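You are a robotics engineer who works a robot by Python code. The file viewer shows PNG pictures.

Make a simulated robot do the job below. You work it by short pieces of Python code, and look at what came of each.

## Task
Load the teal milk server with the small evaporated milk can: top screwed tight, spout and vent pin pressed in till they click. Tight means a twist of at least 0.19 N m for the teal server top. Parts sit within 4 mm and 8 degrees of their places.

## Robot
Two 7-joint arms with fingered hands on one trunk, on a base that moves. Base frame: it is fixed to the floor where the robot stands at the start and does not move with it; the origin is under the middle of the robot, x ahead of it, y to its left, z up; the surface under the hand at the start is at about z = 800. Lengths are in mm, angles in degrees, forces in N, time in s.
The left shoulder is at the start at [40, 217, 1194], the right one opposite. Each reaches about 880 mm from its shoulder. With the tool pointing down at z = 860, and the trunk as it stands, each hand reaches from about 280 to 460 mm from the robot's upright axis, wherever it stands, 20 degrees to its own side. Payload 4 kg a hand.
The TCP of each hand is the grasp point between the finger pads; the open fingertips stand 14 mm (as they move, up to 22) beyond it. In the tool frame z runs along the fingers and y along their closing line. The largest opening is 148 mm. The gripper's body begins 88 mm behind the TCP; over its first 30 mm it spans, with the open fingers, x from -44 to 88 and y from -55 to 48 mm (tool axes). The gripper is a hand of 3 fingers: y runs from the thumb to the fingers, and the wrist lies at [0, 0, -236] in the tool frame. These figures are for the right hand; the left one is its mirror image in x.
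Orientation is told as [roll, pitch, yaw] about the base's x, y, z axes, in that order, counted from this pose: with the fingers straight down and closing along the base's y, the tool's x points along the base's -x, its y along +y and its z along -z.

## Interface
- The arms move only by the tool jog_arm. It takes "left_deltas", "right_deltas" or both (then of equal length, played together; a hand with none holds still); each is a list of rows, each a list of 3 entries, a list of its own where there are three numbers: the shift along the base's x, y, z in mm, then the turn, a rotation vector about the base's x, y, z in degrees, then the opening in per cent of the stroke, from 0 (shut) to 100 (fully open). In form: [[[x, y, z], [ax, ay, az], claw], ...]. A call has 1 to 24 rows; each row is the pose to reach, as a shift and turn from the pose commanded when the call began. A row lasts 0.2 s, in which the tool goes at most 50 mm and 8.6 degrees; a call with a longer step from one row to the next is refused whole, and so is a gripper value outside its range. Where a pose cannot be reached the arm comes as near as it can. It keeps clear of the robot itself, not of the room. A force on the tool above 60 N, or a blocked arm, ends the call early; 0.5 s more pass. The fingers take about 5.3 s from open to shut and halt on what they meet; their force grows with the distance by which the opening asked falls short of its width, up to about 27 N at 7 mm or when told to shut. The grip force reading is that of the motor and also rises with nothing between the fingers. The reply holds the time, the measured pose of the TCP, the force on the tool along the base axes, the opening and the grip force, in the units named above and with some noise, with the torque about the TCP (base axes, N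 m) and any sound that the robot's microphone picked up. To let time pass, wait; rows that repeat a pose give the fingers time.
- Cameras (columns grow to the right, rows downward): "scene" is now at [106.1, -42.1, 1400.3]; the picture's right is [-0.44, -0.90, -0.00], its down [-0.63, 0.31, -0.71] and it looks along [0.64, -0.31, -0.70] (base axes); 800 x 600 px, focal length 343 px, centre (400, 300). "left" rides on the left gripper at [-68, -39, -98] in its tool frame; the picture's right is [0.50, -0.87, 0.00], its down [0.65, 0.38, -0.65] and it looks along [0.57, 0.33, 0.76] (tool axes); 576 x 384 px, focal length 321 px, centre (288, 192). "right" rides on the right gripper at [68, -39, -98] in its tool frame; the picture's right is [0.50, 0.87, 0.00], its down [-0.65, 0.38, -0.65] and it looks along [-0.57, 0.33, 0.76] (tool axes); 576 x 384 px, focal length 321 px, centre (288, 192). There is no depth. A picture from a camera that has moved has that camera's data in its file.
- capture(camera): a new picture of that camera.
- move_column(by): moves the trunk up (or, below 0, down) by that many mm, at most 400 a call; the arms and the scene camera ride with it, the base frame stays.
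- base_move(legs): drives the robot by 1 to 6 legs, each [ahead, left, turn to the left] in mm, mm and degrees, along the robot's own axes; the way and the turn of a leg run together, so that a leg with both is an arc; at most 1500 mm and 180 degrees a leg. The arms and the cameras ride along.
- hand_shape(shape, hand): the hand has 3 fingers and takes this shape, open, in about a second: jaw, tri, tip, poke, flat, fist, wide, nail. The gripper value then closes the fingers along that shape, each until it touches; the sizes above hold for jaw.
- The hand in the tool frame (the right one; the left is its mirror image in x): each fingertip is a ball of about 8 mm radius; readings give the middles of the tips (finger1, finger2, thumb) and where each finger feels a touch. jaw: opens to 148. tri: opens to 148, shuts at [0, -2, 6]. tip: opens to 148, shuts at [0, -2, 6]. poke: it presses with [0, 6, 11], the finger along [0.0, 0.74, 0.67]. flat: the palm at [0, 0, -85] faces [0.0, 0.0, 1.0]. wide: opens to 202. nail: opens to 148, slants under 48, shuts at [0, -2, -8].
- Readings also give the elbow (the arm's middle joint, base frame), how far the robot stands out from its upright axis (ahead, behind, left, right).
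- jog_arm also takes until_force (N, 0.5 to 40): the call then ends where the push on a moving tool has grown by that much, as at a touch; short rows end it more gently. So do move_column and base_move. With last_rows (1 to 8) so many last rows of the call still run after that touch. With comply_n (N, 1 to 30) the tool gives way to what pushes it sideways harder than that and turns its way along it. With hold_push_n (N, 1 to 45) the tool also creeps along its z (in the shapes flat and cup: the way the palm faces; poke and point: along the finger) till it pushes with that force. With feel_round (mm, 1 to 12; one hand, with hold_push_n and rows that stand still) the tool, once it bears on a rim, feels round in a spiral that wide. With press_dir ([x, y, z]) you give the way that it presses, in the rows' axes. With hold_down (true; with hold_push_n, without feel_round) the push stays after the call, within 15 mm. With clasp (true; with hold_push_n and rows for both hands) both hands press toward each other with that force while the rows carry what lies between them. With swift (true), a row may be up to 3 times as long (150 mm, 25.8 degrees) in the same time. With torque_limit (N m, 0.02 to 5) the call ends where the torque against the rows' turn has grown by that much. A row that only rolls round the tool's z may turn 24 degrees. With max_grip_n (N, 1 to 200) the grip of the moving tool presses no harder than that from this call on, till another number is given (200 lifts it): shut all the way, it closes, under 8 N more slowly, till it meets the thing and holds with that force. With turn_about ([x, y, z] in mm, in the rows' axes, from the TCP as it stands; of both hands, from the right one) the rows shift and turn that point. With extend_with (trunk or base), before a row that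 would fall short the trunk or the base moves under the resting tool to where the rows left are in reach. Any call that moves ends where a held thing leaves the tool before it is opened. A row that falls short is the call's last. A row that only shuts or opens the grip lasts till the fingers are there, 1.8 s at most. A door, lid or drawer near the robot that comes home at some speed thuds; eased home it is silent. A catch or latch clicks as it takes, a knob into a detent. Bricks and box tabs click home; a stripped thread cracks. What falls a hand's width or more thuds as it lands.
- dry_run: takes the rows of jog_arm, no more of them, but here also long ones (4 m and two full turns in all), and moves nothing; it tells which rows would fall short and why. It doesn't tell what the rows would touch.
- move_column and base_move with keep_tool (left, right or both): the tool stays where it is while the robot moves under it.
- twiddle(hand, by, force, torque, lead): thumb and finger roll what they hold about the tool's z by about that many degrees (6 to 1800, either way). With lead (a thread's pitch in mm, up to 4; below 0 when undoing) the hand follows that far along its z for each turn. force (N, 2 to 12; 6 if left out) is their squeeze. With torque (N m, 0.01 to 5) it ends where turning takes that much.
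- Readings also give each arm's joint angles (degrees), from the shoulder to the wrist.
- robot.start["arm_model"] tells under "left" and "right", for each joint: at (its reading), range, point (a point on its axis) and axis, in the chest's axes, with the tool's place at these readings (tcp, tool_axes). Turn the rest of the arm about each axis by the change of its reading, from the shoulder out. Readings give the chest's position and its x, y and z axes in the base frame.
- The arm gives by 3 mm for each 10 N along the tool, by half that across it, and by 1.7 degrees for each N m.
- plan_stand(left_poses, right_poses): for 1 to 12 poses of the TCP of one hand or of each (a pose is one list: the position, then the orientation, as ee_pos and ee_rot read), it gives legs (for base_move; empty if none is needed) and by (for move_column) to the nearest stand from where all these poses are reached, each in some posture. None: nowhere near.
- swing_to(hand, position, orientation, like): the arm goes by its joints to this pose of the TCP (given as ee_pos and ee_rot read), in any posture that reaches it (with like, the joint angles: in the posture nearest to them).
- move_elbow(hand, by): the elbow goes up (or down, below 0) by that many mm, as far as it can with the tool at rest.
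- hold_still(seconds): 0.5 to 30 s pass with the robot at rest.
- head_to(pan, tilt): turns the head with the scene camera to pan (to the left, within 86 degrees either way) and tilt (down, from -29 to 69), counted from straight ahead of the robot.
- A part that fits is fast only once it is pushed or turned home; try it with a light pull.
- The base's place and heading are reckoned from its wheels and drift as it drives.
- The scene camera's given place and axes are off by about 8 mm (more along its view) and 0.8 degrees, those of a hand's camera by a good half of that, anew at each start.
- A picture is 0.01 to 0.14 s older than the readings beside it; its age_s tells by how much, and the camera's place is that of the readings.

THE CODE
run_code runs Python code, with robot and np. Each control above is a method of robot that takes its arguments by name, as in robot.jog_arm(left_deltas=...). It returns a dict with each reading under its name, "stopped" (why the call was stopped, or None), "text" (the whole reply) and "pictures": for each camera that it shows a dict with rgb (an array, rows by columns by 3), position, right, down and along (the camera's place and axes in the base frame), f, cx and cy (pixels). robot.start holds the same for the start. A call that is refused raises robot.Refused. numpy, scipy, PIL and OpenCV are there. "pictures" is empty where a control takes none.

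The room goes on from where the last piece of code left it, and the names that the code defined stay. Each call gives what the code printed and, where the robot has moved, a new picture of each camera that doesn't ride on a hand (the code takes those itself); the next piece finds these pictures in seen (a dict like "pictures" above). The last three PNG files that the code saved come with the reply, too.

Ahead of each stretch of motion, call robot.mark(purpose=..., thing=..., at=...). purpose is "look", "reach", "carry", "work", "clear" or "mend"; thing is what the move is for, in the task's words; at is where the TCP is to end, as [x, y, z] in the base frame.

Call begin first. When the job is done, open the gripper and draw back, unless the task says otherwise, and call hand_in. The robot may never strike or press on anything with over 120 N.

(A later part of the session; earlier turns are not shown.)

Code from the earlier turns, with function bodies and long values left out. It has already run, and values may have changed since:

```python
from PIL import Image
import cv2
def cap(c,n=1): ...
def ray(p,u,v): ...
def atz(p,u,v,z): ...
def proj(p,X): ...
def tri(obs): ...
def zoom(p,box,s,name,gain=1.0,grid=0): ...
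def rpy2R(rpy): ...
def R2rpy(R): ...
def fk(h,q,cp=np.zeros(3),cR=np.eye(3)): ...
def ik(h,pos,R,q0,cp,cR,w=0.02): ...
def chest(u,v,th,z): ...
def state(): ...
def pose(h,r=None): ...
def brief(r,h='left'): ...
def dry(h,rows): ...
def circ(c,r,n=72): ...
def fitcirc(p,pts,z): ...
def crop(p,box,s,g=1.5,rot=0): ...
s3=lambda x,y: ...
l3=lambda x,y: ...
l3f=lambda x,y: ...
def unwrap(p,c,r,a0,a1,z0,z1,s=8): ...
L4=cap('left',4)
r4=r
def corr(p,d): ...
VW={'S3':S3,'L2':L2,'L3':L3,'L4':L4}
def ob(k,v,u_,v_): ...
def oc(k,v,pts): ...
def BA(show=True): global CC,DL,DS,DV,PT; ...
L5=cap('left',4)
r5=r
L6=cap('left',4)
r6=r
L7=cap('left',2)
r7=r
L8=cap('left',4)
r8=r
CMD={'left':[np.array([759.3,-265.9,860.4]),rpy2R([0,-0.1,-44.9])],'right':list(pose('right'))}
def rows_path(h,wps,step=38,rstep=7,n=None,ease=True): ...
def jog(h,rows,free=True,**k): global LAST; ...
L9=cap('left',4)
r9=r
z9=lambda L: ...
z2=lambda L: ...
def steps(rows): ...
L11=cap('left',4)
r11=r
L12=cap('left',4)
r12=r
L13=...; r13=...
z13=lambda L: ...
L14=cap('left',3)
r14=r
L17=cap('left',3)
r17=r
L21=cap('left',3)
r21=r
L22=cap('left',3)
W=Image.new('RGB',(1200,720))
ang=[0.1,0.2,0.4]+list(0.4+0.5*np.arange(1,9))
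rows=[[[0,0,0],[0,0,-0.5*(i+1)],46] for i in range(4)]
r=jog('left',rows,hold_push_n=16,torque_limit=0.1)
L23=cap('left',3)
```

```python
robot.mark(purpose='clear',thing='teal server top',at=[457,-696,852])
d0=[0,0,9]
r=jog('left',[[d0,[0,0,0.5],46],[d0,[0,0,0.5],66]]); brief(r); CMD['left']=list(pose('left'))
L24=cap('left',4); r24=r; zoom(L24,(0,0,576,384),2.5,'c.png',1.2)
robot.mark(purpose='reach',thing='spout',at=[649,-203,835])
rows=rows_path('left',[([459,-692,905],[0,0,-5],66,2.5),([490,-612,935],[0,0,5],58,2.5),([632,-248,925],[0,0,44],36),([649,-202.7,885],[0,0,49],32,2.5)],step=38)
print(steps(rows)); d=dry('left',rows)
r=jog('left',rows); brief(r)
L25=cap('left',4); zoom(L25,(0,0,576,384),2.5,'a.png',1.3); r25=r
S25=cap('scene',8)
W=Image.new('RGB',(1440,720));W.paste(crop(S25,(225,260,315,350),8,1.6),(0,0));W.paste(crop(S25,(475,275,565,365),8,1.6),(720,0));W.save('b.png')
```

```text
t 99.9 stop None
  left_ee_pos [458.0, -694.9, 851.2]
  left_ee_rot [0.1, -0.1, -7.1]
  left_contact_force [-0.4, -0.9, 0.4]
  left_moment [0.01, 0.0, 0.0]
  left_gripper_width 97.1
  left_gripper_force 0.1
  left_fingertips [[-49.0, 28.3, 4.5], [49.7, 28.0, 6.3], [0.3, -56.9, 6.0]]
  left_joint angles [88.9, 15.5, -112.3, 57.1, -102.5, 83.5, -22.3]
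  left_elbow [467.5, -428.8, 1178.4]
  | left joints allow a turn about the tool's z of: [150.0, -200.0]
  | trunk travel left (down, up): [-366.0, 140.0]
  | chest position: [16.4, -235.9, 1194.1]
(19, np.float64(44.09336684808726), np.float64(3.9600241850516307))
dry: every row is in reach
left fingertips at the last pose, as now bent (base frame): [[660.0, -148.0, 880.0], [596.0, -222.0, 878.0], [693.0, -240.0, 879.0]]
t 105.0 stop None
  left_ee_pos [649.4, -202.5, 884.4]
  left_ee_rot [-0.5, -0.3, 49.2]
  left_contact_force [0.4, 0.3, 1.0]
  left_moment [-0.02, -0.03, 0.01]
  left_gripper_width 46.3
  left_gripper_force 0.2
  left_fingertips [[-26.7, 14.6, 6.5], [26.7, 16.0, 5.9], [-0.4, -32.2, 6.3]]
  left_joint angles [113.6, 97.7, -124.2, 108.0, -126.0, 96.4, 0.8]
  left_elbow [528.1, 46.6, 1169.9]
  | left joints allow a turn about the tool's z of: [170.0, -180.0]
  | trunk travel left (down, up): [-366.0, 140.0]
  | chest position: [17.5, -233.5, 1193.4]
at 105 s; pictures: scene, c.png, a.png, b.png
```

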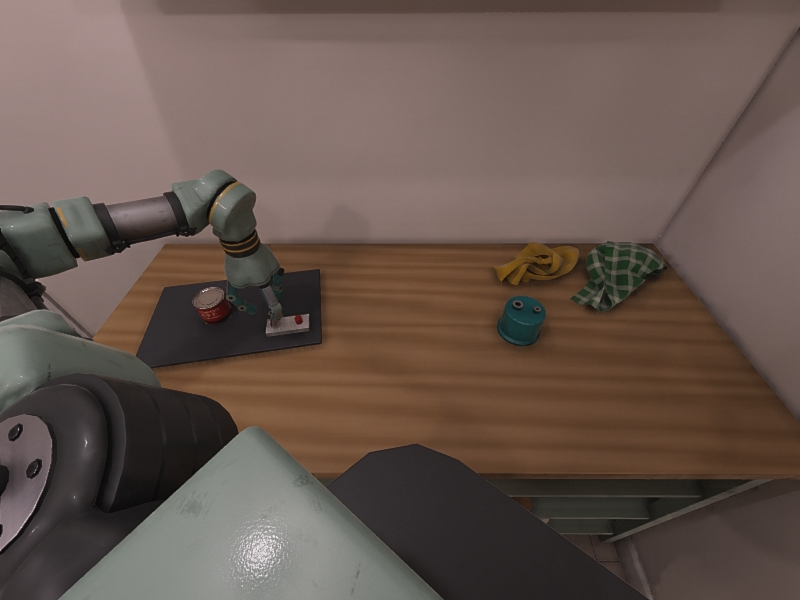

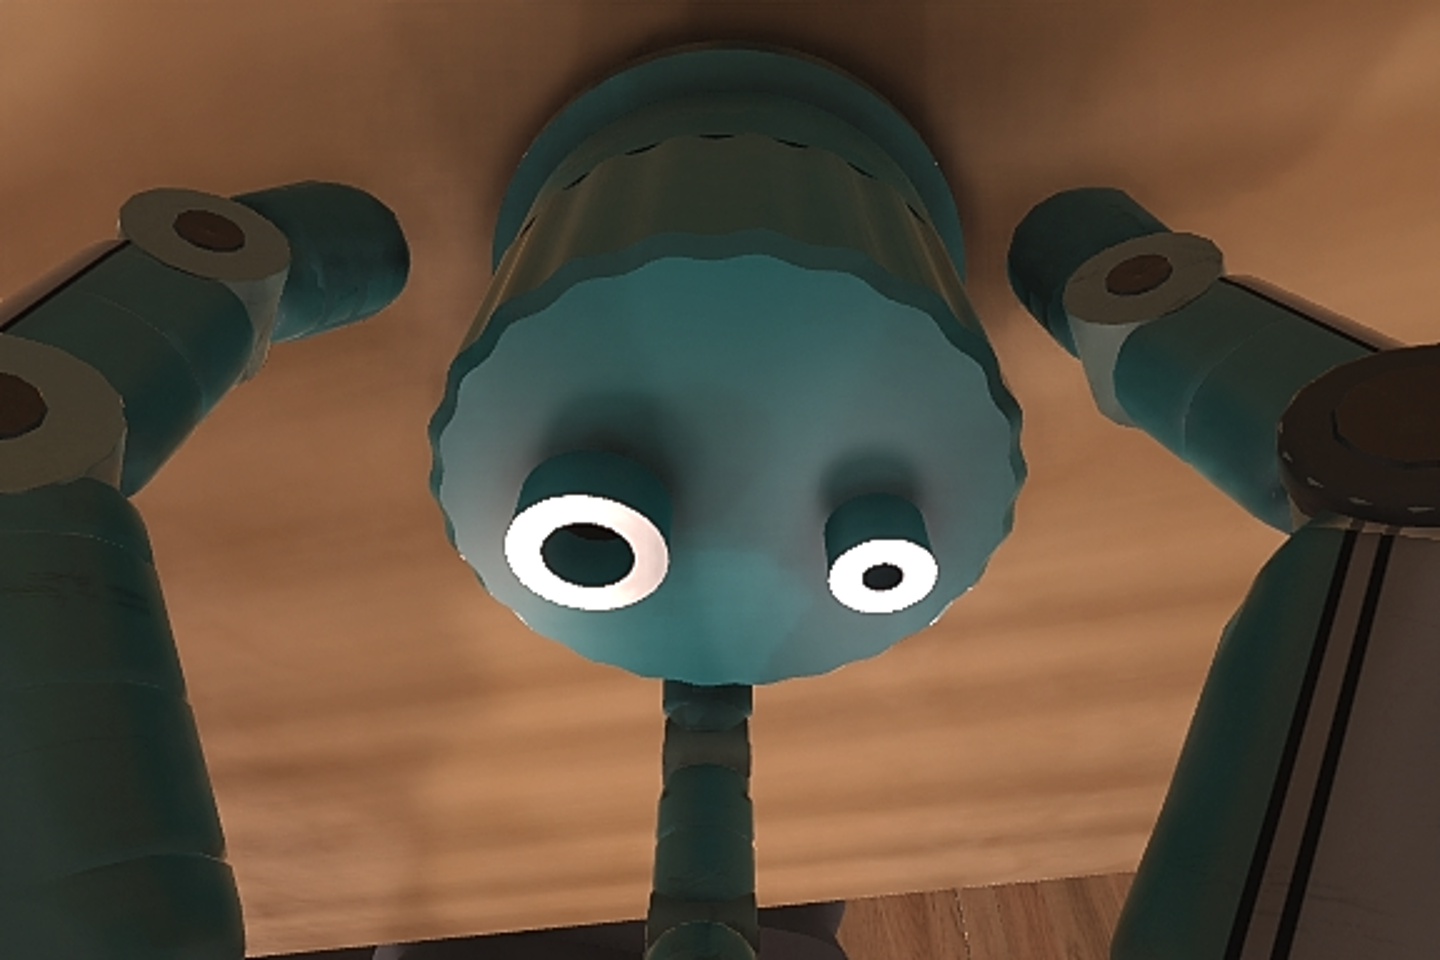

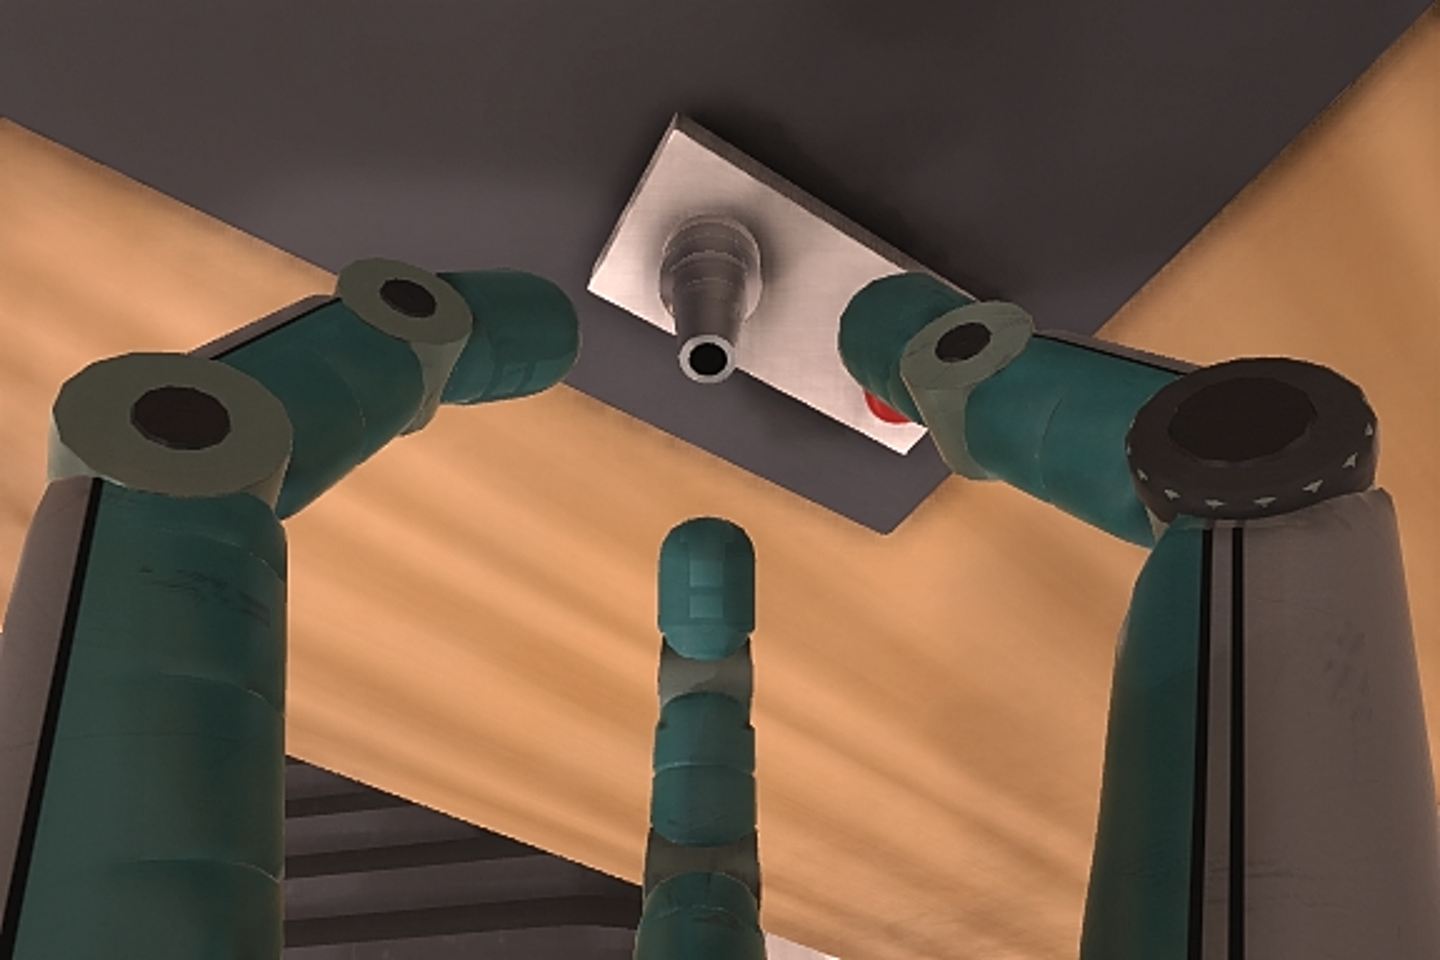

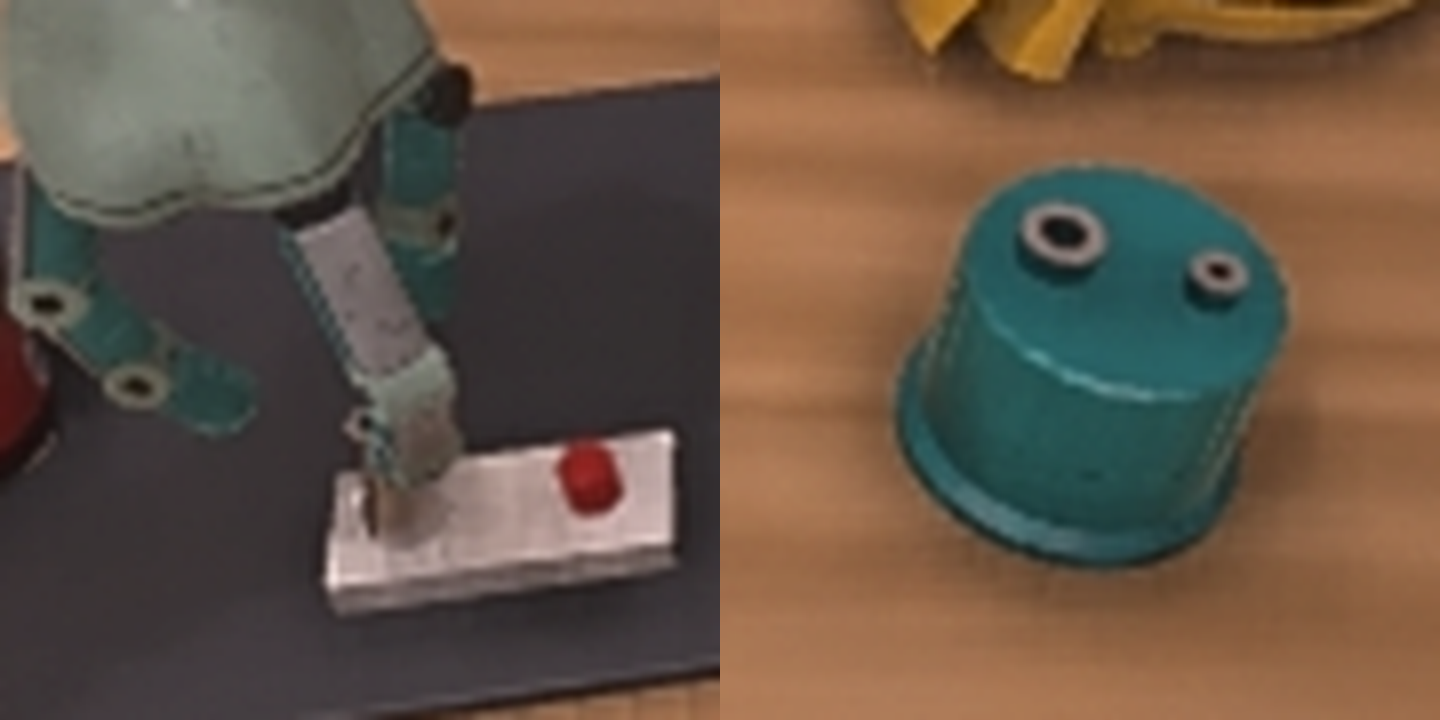

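```python
VW['L25']=L25;VW['L7']=L7
for k,(x,y) in dict(spout=(707.5,358),hBL=(674,128),hFL=(587.5,289),hFR=(906,455),matFR=(887,536)).items(): ob(k,'L25',x/2.5,y/2.5)
for k,(x,y) in dict(spout=(1092.5,759),hBL=(936,640),big=(447,949)).items(): ob(k,'L7',x/2.5,y/2.5)
BA(False);print(DL,{k:PT[k] for k in ['spout','pin','hBL','hFR','hFL','hBR']})
from PIL import ImageDraw
def camv(v): return corr(corr(VW[v],DL),DV[v])
def overlay(p,c,half,s,circs,g=1.6):
    u,v=proj(p,c).astype(int);box=(u-half,v-half,u+half,v+half);im=crop(p,box,s,g);D=ImageDraw.Draw(im)
    for cc_,rr in circs:
        for x,y in (proj(p,circ(cc_,rr,30))-box[:2])*s: D.ellipse([x-1.3,y-1.3,x+1.3,y+1.3],fill=(0,255,0))
    return im
sx,sy,sz=PT['spout']
cs=[([sx,sy,sz],4.8),([sx,sy,sz-40],10),([sx,sy,sz-26],10)]
W=Image.new('RGB',(1440,1280))
W.paste(overlay(camv('L25'),[sx,sy,sz-22],45,8,cs),(0,0));W.paste(overlay(camv('L7'),[sx,sy,sz-22],45,8,cs,1.2),(720,0))
px,py,pz=PT['pin'];cs=[([px,py,pz-1],8),([px,py,sz-40],8)]
W.paste(overlay(camv('L5'),[px,py,pz-6],35,8,cs,1.2),(0,720));W.paste(overlay(camv('L3'),[px,py,pz-6],28,10,cs,1.2),(720,720));W.save('a.png')
p=corr(L24,DL)
for z in [872,874,876]:
    b_=atz(p,587.5/2.5,555/2.5,z);s_=atz(p,882.5/2.5,577/2.5,z);print(z,b_,s_,np.linalg.norm(b_-s_),np.linalg.norm(PT['big']-PT['small']))
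print('hole d',np.linalg.norm(atz(p,541/2.5,553/2.5,874)-atz(p,634/2.5,557/2.5,874)),np.linalg.norm(atz(p,861/2.5,577/2.5,874)-atz(p,904/2.5,577/2.5,874)))
```

```text
[ 2.51  1.27  1.24  0.53 -0.08 -0.43] {'spout': array([ 648.97, -202.75,  858.76]), 'pin': array([ 639.01, -252.42,  832.8 ]), 'hBL': array([ 672.23, -187.3 ,  818.13]), 'hFR': array([ 615.46, -267.56,  818.75]), 'hFL': array([ 633.26, -179.32,  818.19]), 'hBR': array([ 654.3 , -275.51,  819.03])}
872 [ 466.24 -682.4   872.  ] [ 438.85 -712.49  872.  ] 40.68968549225043 39.29340777048949
874 [ 467.59 -684.02  874.  ] [ 440.92 -713.32  874.  ] 39.62287368961493 39.29340777048949
876 [ 468.93 -685.63  876.  ] [ 442.98 -714.15  876.  ] 38.556061886979506 39.29340777048949
hole d 12.254940463679663 5.7854371157729325
at 105 s; pictures: a.png
```

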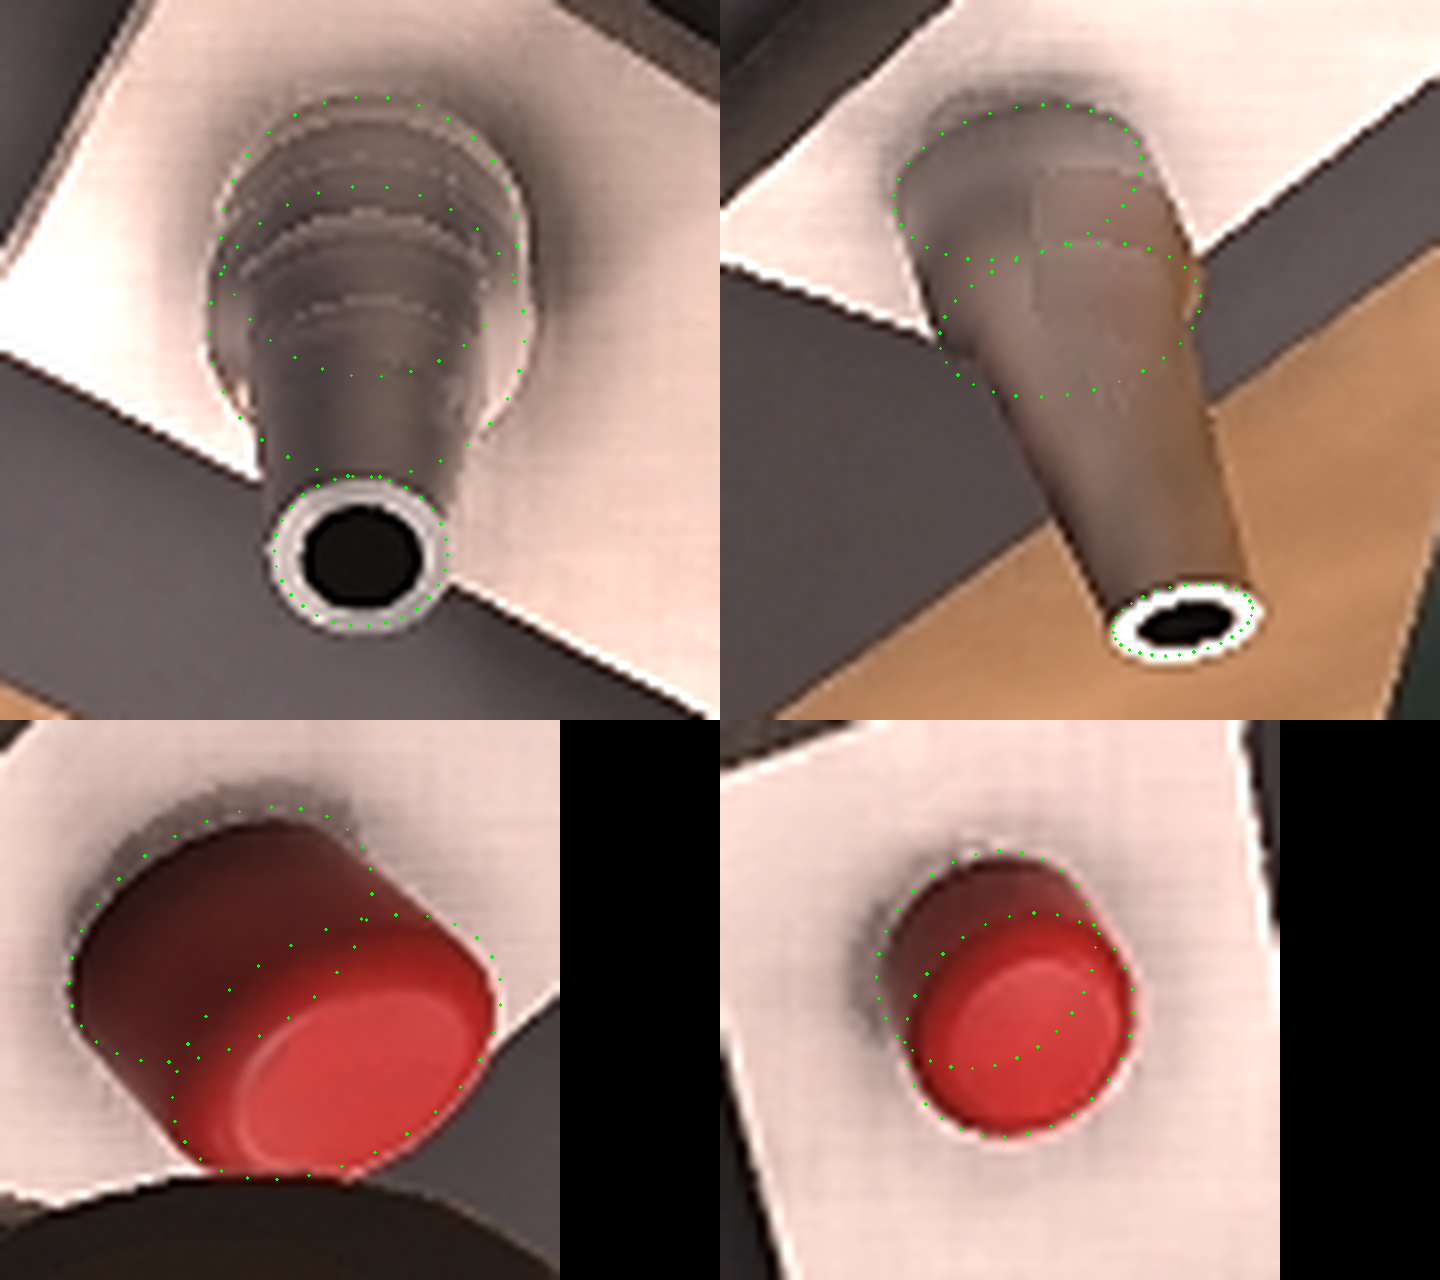

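```python
P_,R_=pose('left',r25);p=corr(L25,DL)
im=crop(p,(160,90,420,290),5,2.0);D=ImageDraw.Draw(im)
for t in [[-26.7,15.4,6],[26.7,15.4,6],[0,-31.7,6]]:
    X=P_+R_@t;u,v=(proj(p,X)-[160,90])*5;w=(X-p['position'])@p['along']
    for rr,c in [(8,(255,255,0)),(9.3,(255,0,0))]:
        k=rr*p['f']/w*5;D.ellipse([u-k,v-k,u+k,v+k],outline=c)
im.save('a.png')
```

```text
at 105 s; pictures: a.png
```

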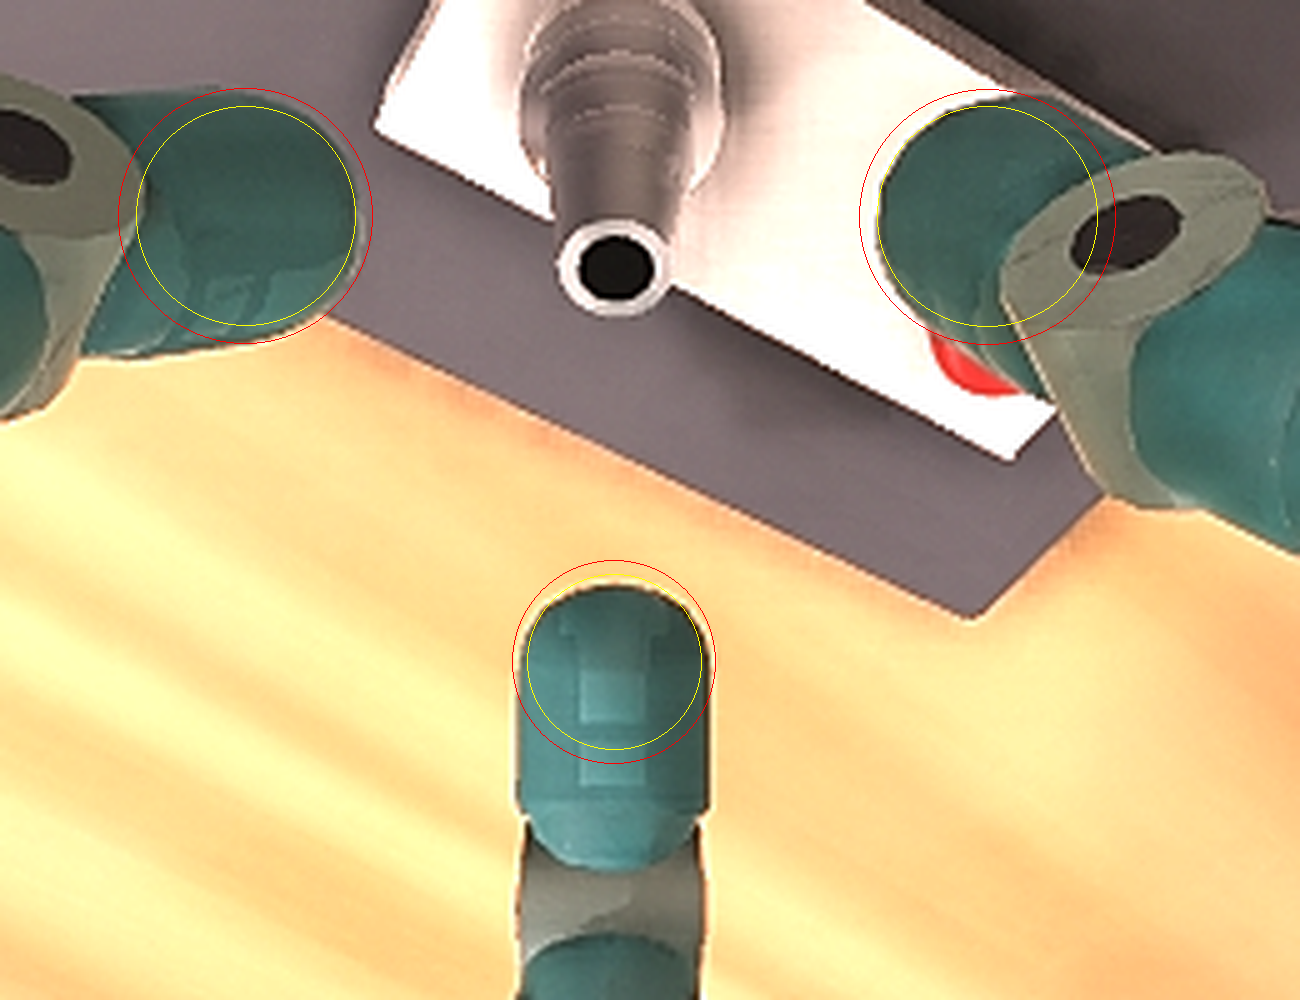

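```python
rows=rows_path('left',[([649,-202.8,846],[0,0,49],22)],step=12)
r=jog('left',rows)
Lx=cap('left',1);u_,v_=proj(corr(Lx,DL),PT['spout']).astype(int);px=Lx['rgb'][v_,u_];print(px)
if px.max()<45:
    r=jog('left',rows_path('left',[([649,-202.8,833.8],[0,0,49],22)],step=3),until_force=2.5)
brief(r)
L26=cap('left',3); zoom(L26,(0,0,576,384),2.5,'a.png',1.3); r26=r
S26=cap('scene',6); zoom(S26,(225,270,315,360),10,'b.png',1.6)
```

```text
[14 13 11]
t 108.5 stop stopped in row 5 (left hand): the force on the tool changed by as much as was asked; the commanded pose now lies on the row's line, as far along as the tool got
  left_ee_pos [650.3, -203.5, 835.4]
  left_ee_rot [-0.2, -0.2, 49.2]
  left_contact_force [0.6, -0.1, 1.7]
  left_moment [-0.02, 0.04, 0.0]
  left_gripper_width 32.2
  left_gripper_force 0.0
  left_fingertips [[-21.6, 11.9, 6.3], [20.5, 12.1, 5.9], [0.5, -24.9, 6.1]]
  left_joint angles [103.7, 94.1, -126.3, 105.0, -120.5, 80.7, 7.8]
  left_elbow [534.9, 31.8, 1177.0]
  | left_touch: [-, [20.9, 8.0, 14.7], [4.1, -25.8, 15.3]]
  | left joints allow a turn about the tool's z of: [180.0, -160.0]
  | trunk travel left (down, up): [-367.0, 139.0]
  | chest position: [17.9, -233.6, 1194.7]
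  | stopped in row 5 (left hand): the force on the tool changed by as much as was asked; the commanded pose now lies on the row's line, as far along as the tool got
at 109 s; pictures: scene, a.png, b.png
```

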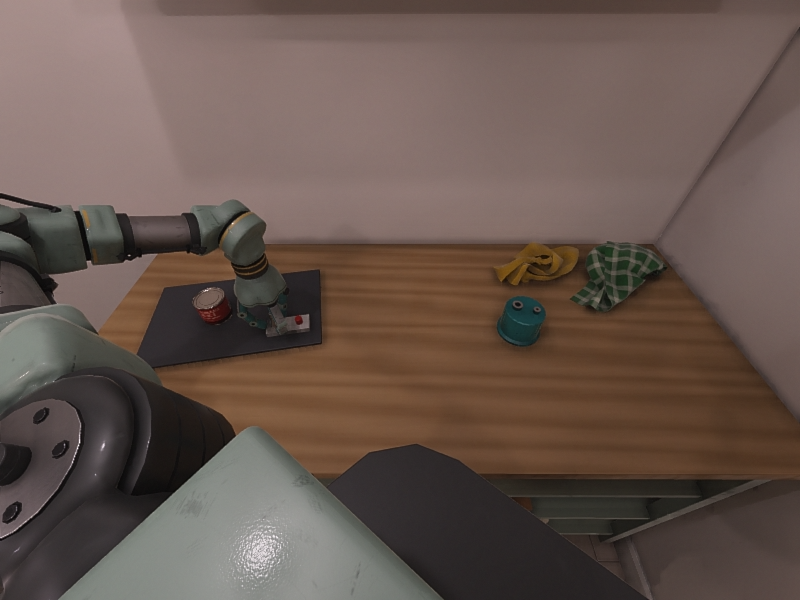

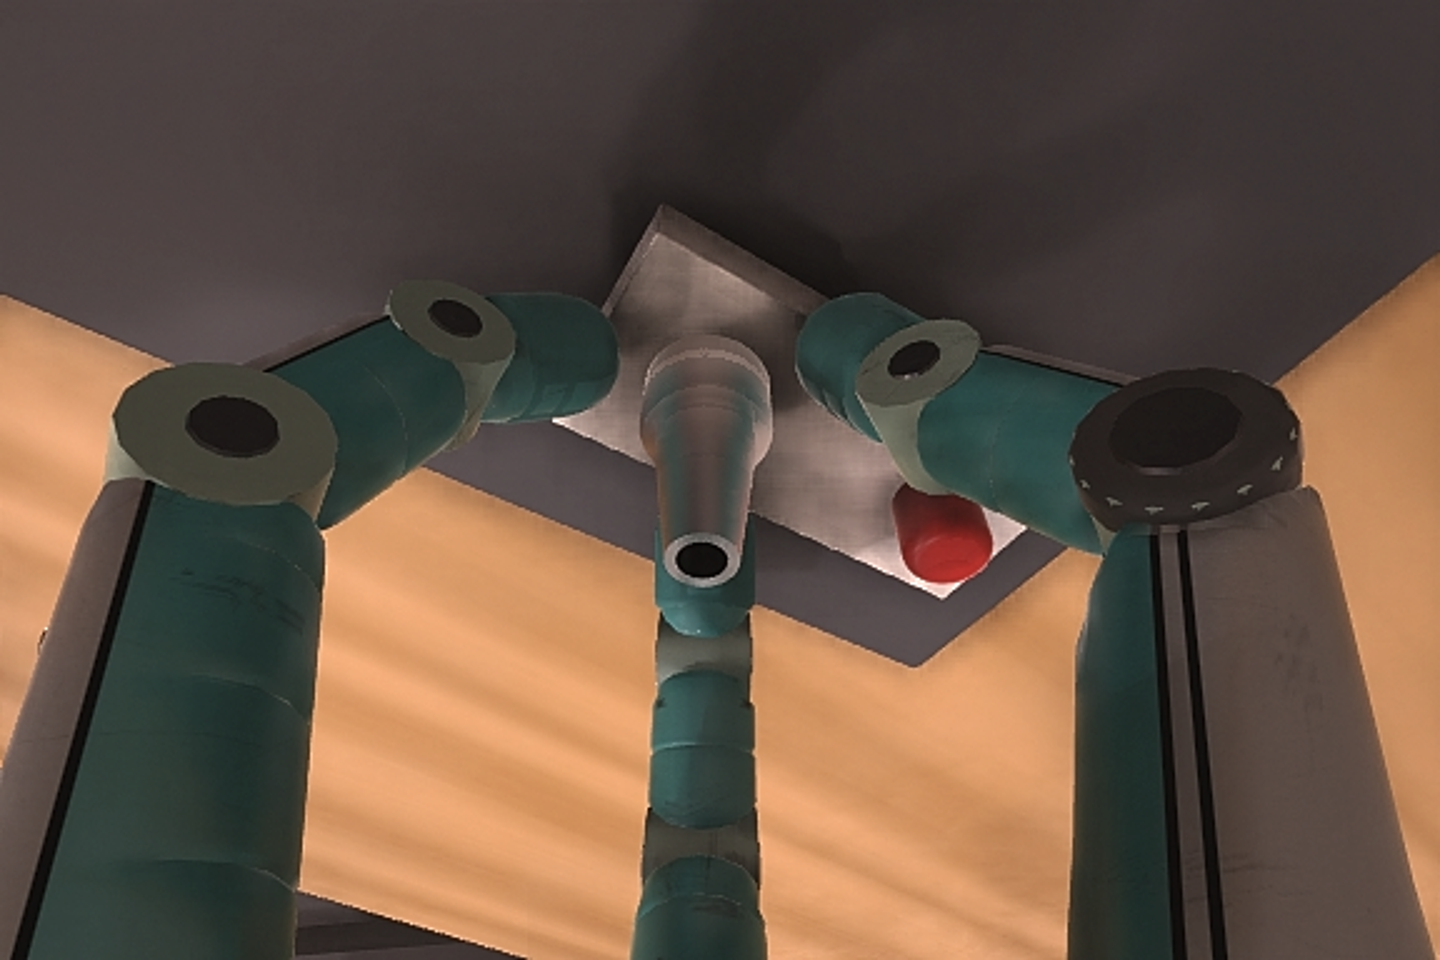

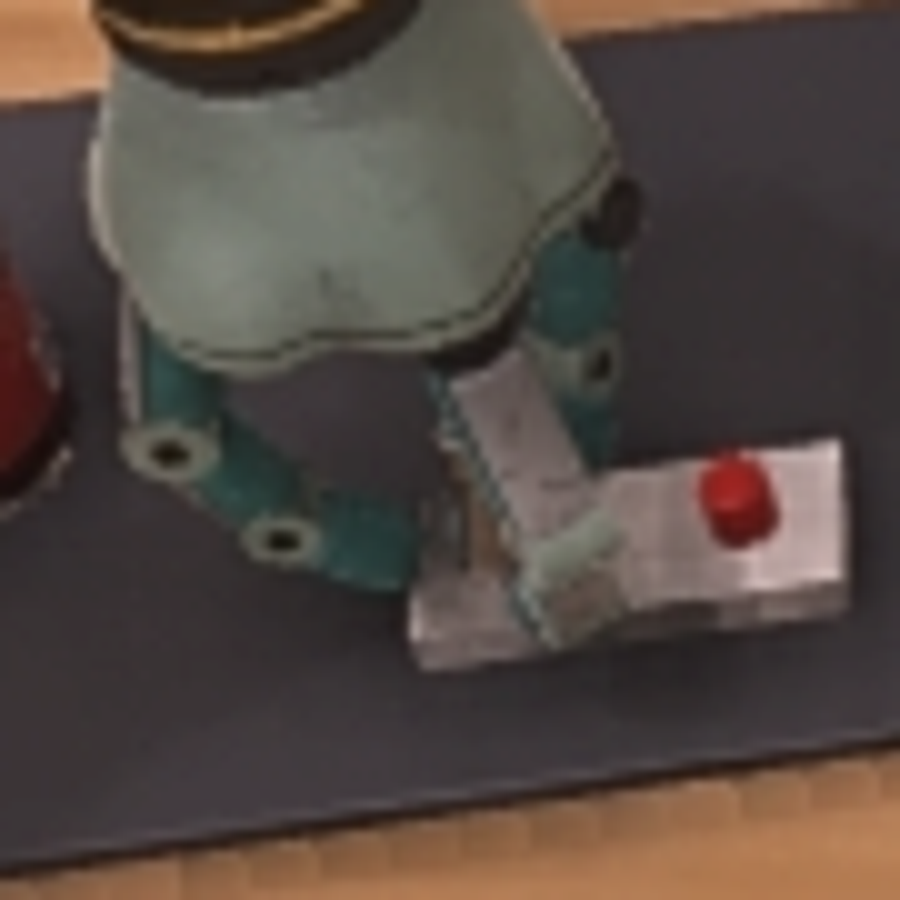

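```python
d0=[-0.5,0.4,1.1]
r=jog('left',[[d0,[0,0,0],22],[d0,[0,0,0],0]],max_grip_n=18); brief(r)
L27=cap('left',3); zoom(L27,(180,70,400,270),5,'b.png',1.5); r27=r
if 12<r['left_gripper_width']<23:
    robot.mark(purpose='carry',thing='spout',at=[468,-684.5,892])
    r=jog('left',[[[0,0,z],[0,0,0],0] for z in [2,5,10,16,23,31,38]],until_force=8); brief(r)
    L28=cap('left',3); zoom(L28,(180,70,400,270),5,'a.png',1.5); r28=r
    S28=cap('scene',6); zoom(S28,(225,260,315,350),10,'c.png',1.6)
```

```text
t 110.2 stop None
  left_ee_pos [648.8, -201.4, 834.9]
  left_ee_rot [-0.2, -0.3, 49.2]
  left_contact_force [-0.7, 0.5, -0.3]
  left_moment [0.01, 0.01, 0.0]
  left_gripper_width 22.4
  left_gripper_force 18.2
  left_fingertips [[-12.0, 7.5, 5.0], [10.6, 5.7, 4.1], [-0.9, -19.2, 4.8]]
  left_joint angles [103.6, 94.4, -126.0, 105.2, -120.7, 81.1, 7.6]
  left_elbow [537.1, 33.7, 1176.9]
  | left_touch: [[-8.2, 2.8, 4.6], [7.8, 3.2, 4.5], [-0.2, -13.0, 4.2]]
  | left joints allow a turn about the tool's z of: [180.0, -160.0]
  | trunk travel left (down, up): [-367.0, 139.0]
  | chest position: [17.8, -233.5, 1194.7]
t 112.4 stop None
  left_ee_pos [648.9, -203.2, 873.5]
  left_ee_rot [0.2, 0.0, 49.2]
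  left_contact_force [-0.4, 0.4, -0.1]
  left_moment [0.0, 0.02, 0.0]
  left_gripper_width 22.4
  left_gripper_force 18.3
  left_fingertips [[-12.0, 5.9, 5.8], [10.6, 5.7, 4.1], [-0.9, -19.2, 4.8]]
  left_joint angles [104.8, 96.3, -119.1, 106.9, -123.0, 91.7, 2.6]
  left_elbow [529.3, 40.0, 1179.7]
  | left_touch: [[-8.4, 3.0, 5.1], [7.8, 3.4, 4.9], [-0.4, -14.4, 4.7]]
  | left joints allow a turn about the tool's z of: [170.0, -170.0]
  | trunk travel left (down, up): [-367.0, 139.0]
  | chest position: [17.9, -233.6, 1194.7]
at 112 s; pictures: scene, b.png, a.png, c.png
```

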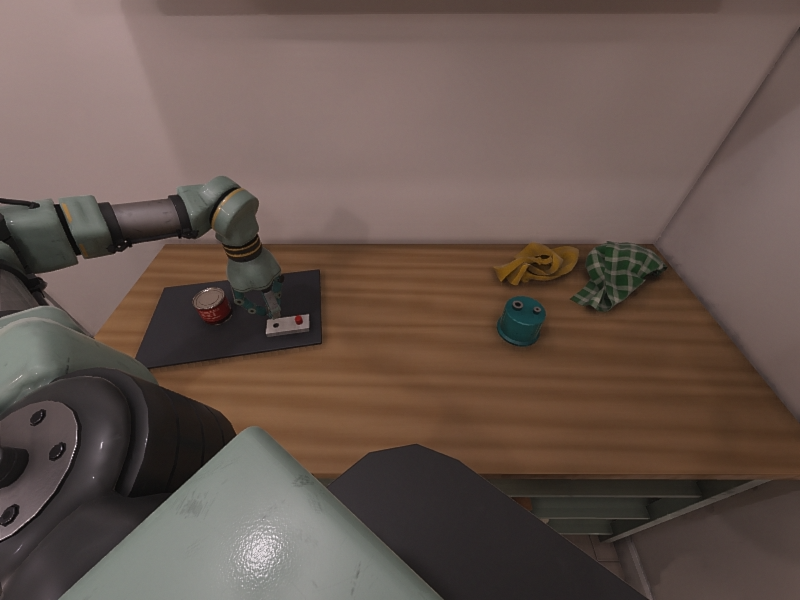

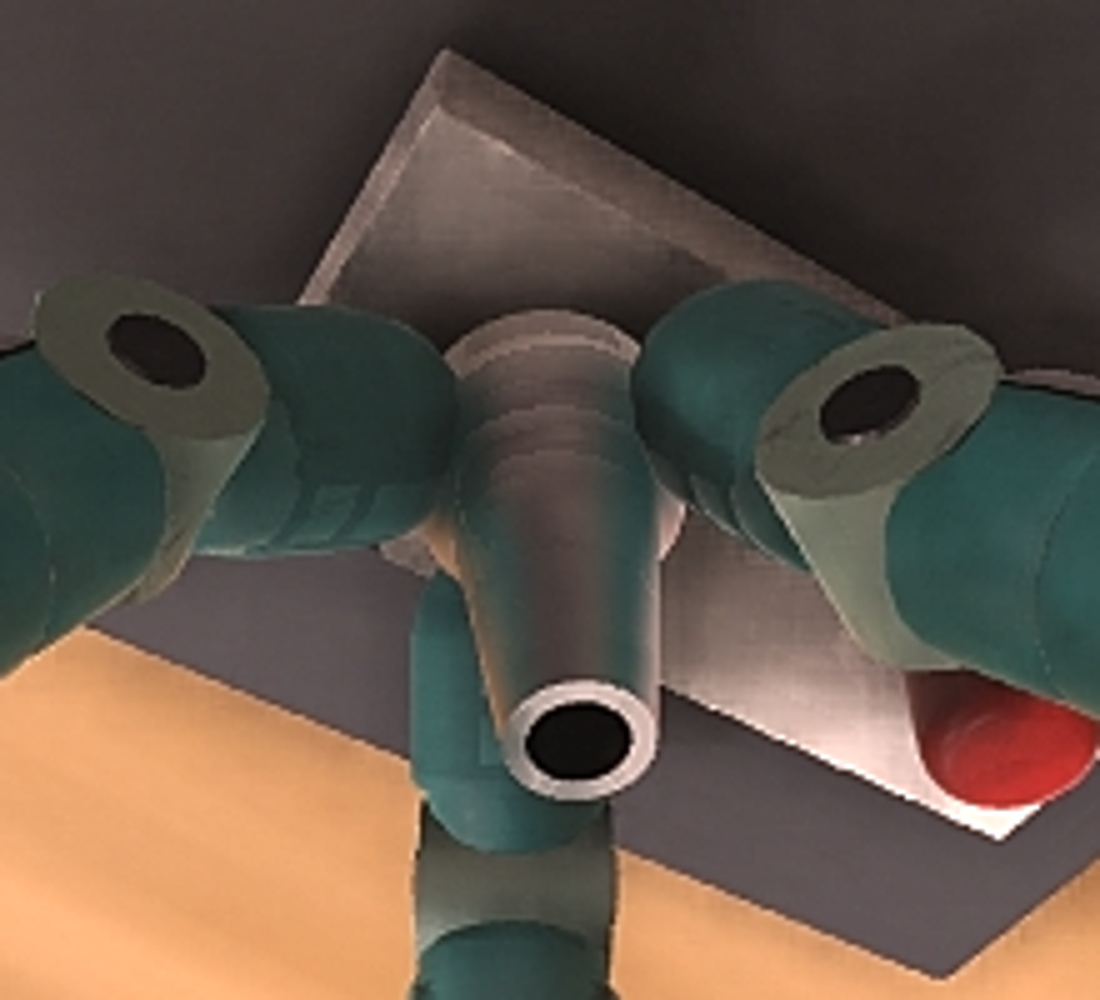

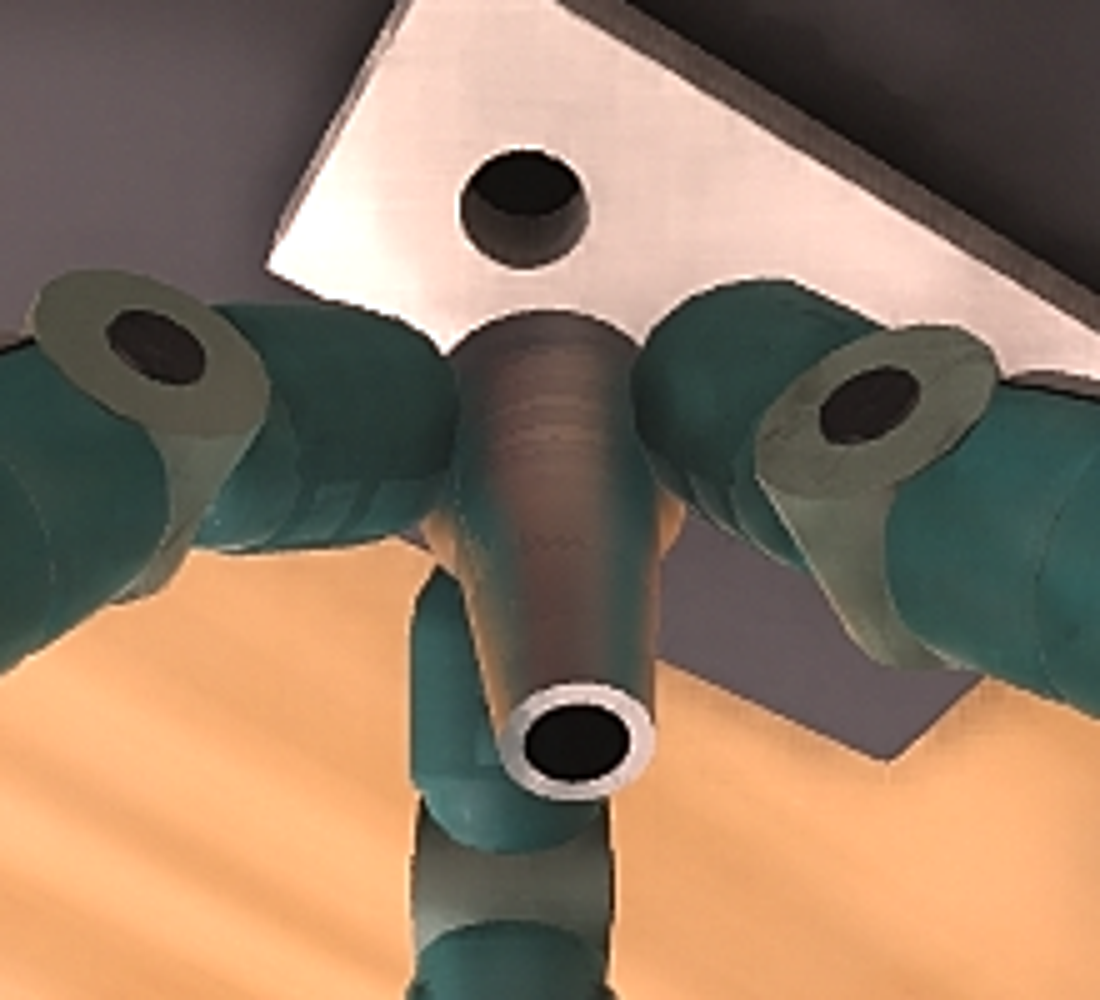

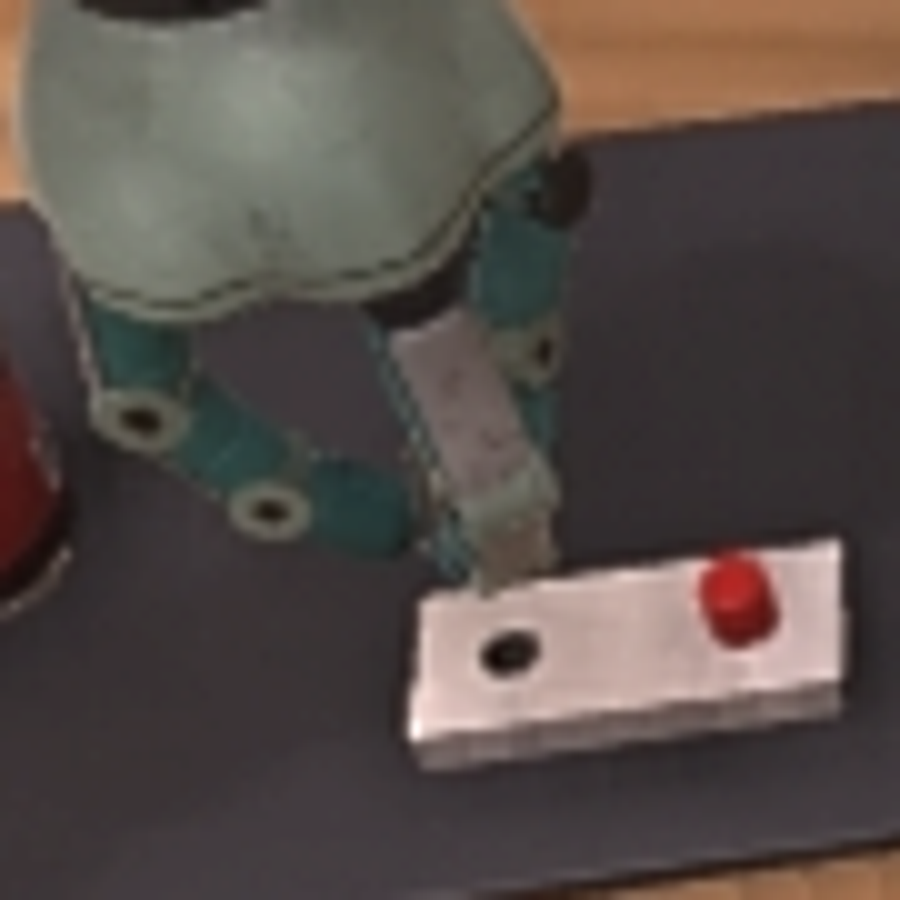

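```python
def dark_center(p,u,v,rad,thr=None):
    g=p['rgb'].astype(float).mean(2);u0,v0=int(u)-rad,int(v)-rad
    s=cv2.resize(g[v0:v0+2*rad,u0:u0+2*rad],None,fx=8,fy=8,interpolation=cv2.INTER_CUBIC)
    cy_,cx_=int((v-v0)*8),int((u-u0)*8)
    thr=thr or (s[cy_,cx_]+np.percentile(s,90))/2
    n,lab=cv2.connectedComponents((s<thr).astype(np.uint8));m=(lab==lab[cy_,cx_]).astype(np.uint8)
    c=max(cv2.findContours(m,cv2.RETR_EXTERNAL,cv2.CHAIN_APPROX_NONE)[0],key=len)
    pts=(c[:,0,:]+.5)/8+[u0,v0];return pts[::6]
# hand camera in the tool frame (mean over still poses)
def toolcam(pairs):
    A=[]
    for p,r in pairs:
        P_,R_=pose('left',r);A.append([R_.T@(p['position']-P_),R_.T@p['right'],R_.T@p['down'],R_.T@p['along']])
    A=np.array(A);print(A[:,0].mean(0),A[:,0].std(0));A=A.mean(0);q=dict(p);q['position']=A[0]
    u_,_,vt=np.linalg.svd(A[1:]);q['right'],q['down'],q['along']=u_@vt;return q
TC0=toolcam([(L4,r4),(L5,r5),(L6,r6),(L7,r7),(L8,r8),(L9,r9),(L11,r11),(L12,r12),(L13,r13),(L14,r14),(L17,r17),(L21,r21),(L24,r24),(L25,r25),(L26,r26),(L27,r27),(L28,r28)])
TC=corr(TC0,DL)
def toolpose(p):
    M=np.array([p['right'],p['down'],p['along']]).T;M0=np.array([TC0['right'],TC0['down'],TC0['along']]).T
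    R_=M@M0.T;return p['position']-R_@TC0['position'],R_
for p,r in [(L24,r24),(L26,r26),(L27,r27),(L28,r28)]: print(toolpose(p)[0],r['left_ee_pos'])
tip26=dark_center(L26,702/2.5,559/2.5,16);print('tip26',fitcirc(corr(L26,DL),tip26,858.76)[0])
h28=dark_center(L28,180+525/5,70+200/5,18,150);print('holderhole',fitcirc(corr(L28,DL),h28,818.5)[0])
W=Image.new('RGB',(1440,1100));W.paste(crop(L26,(245,125,317,235),10,2),(0,0));W.paste(crop(L28,(255,125,327,235),10,2),(720,0));W.save('a.png')
```

```text
[-67.75 -39.51 -97.97] [1.06 0.81 0.93]
[ 458.34 -695.58  850.39] [458.0, -694.9, 851.2]
[ 648.64 -204.06  835.36] [650.3, -203.5, 835.4]
[ 647.37 -202.25  835.92] [648.8, -201.4, 834.9]
[ 648.93 -204.04  873.49] [648.9, -203.2, 873.5]
tip26 [ 648.07 -204.44    3.46]
holderhole [ 650.39 -205.51    9.96]
at 112 s; pictures: a.png
```

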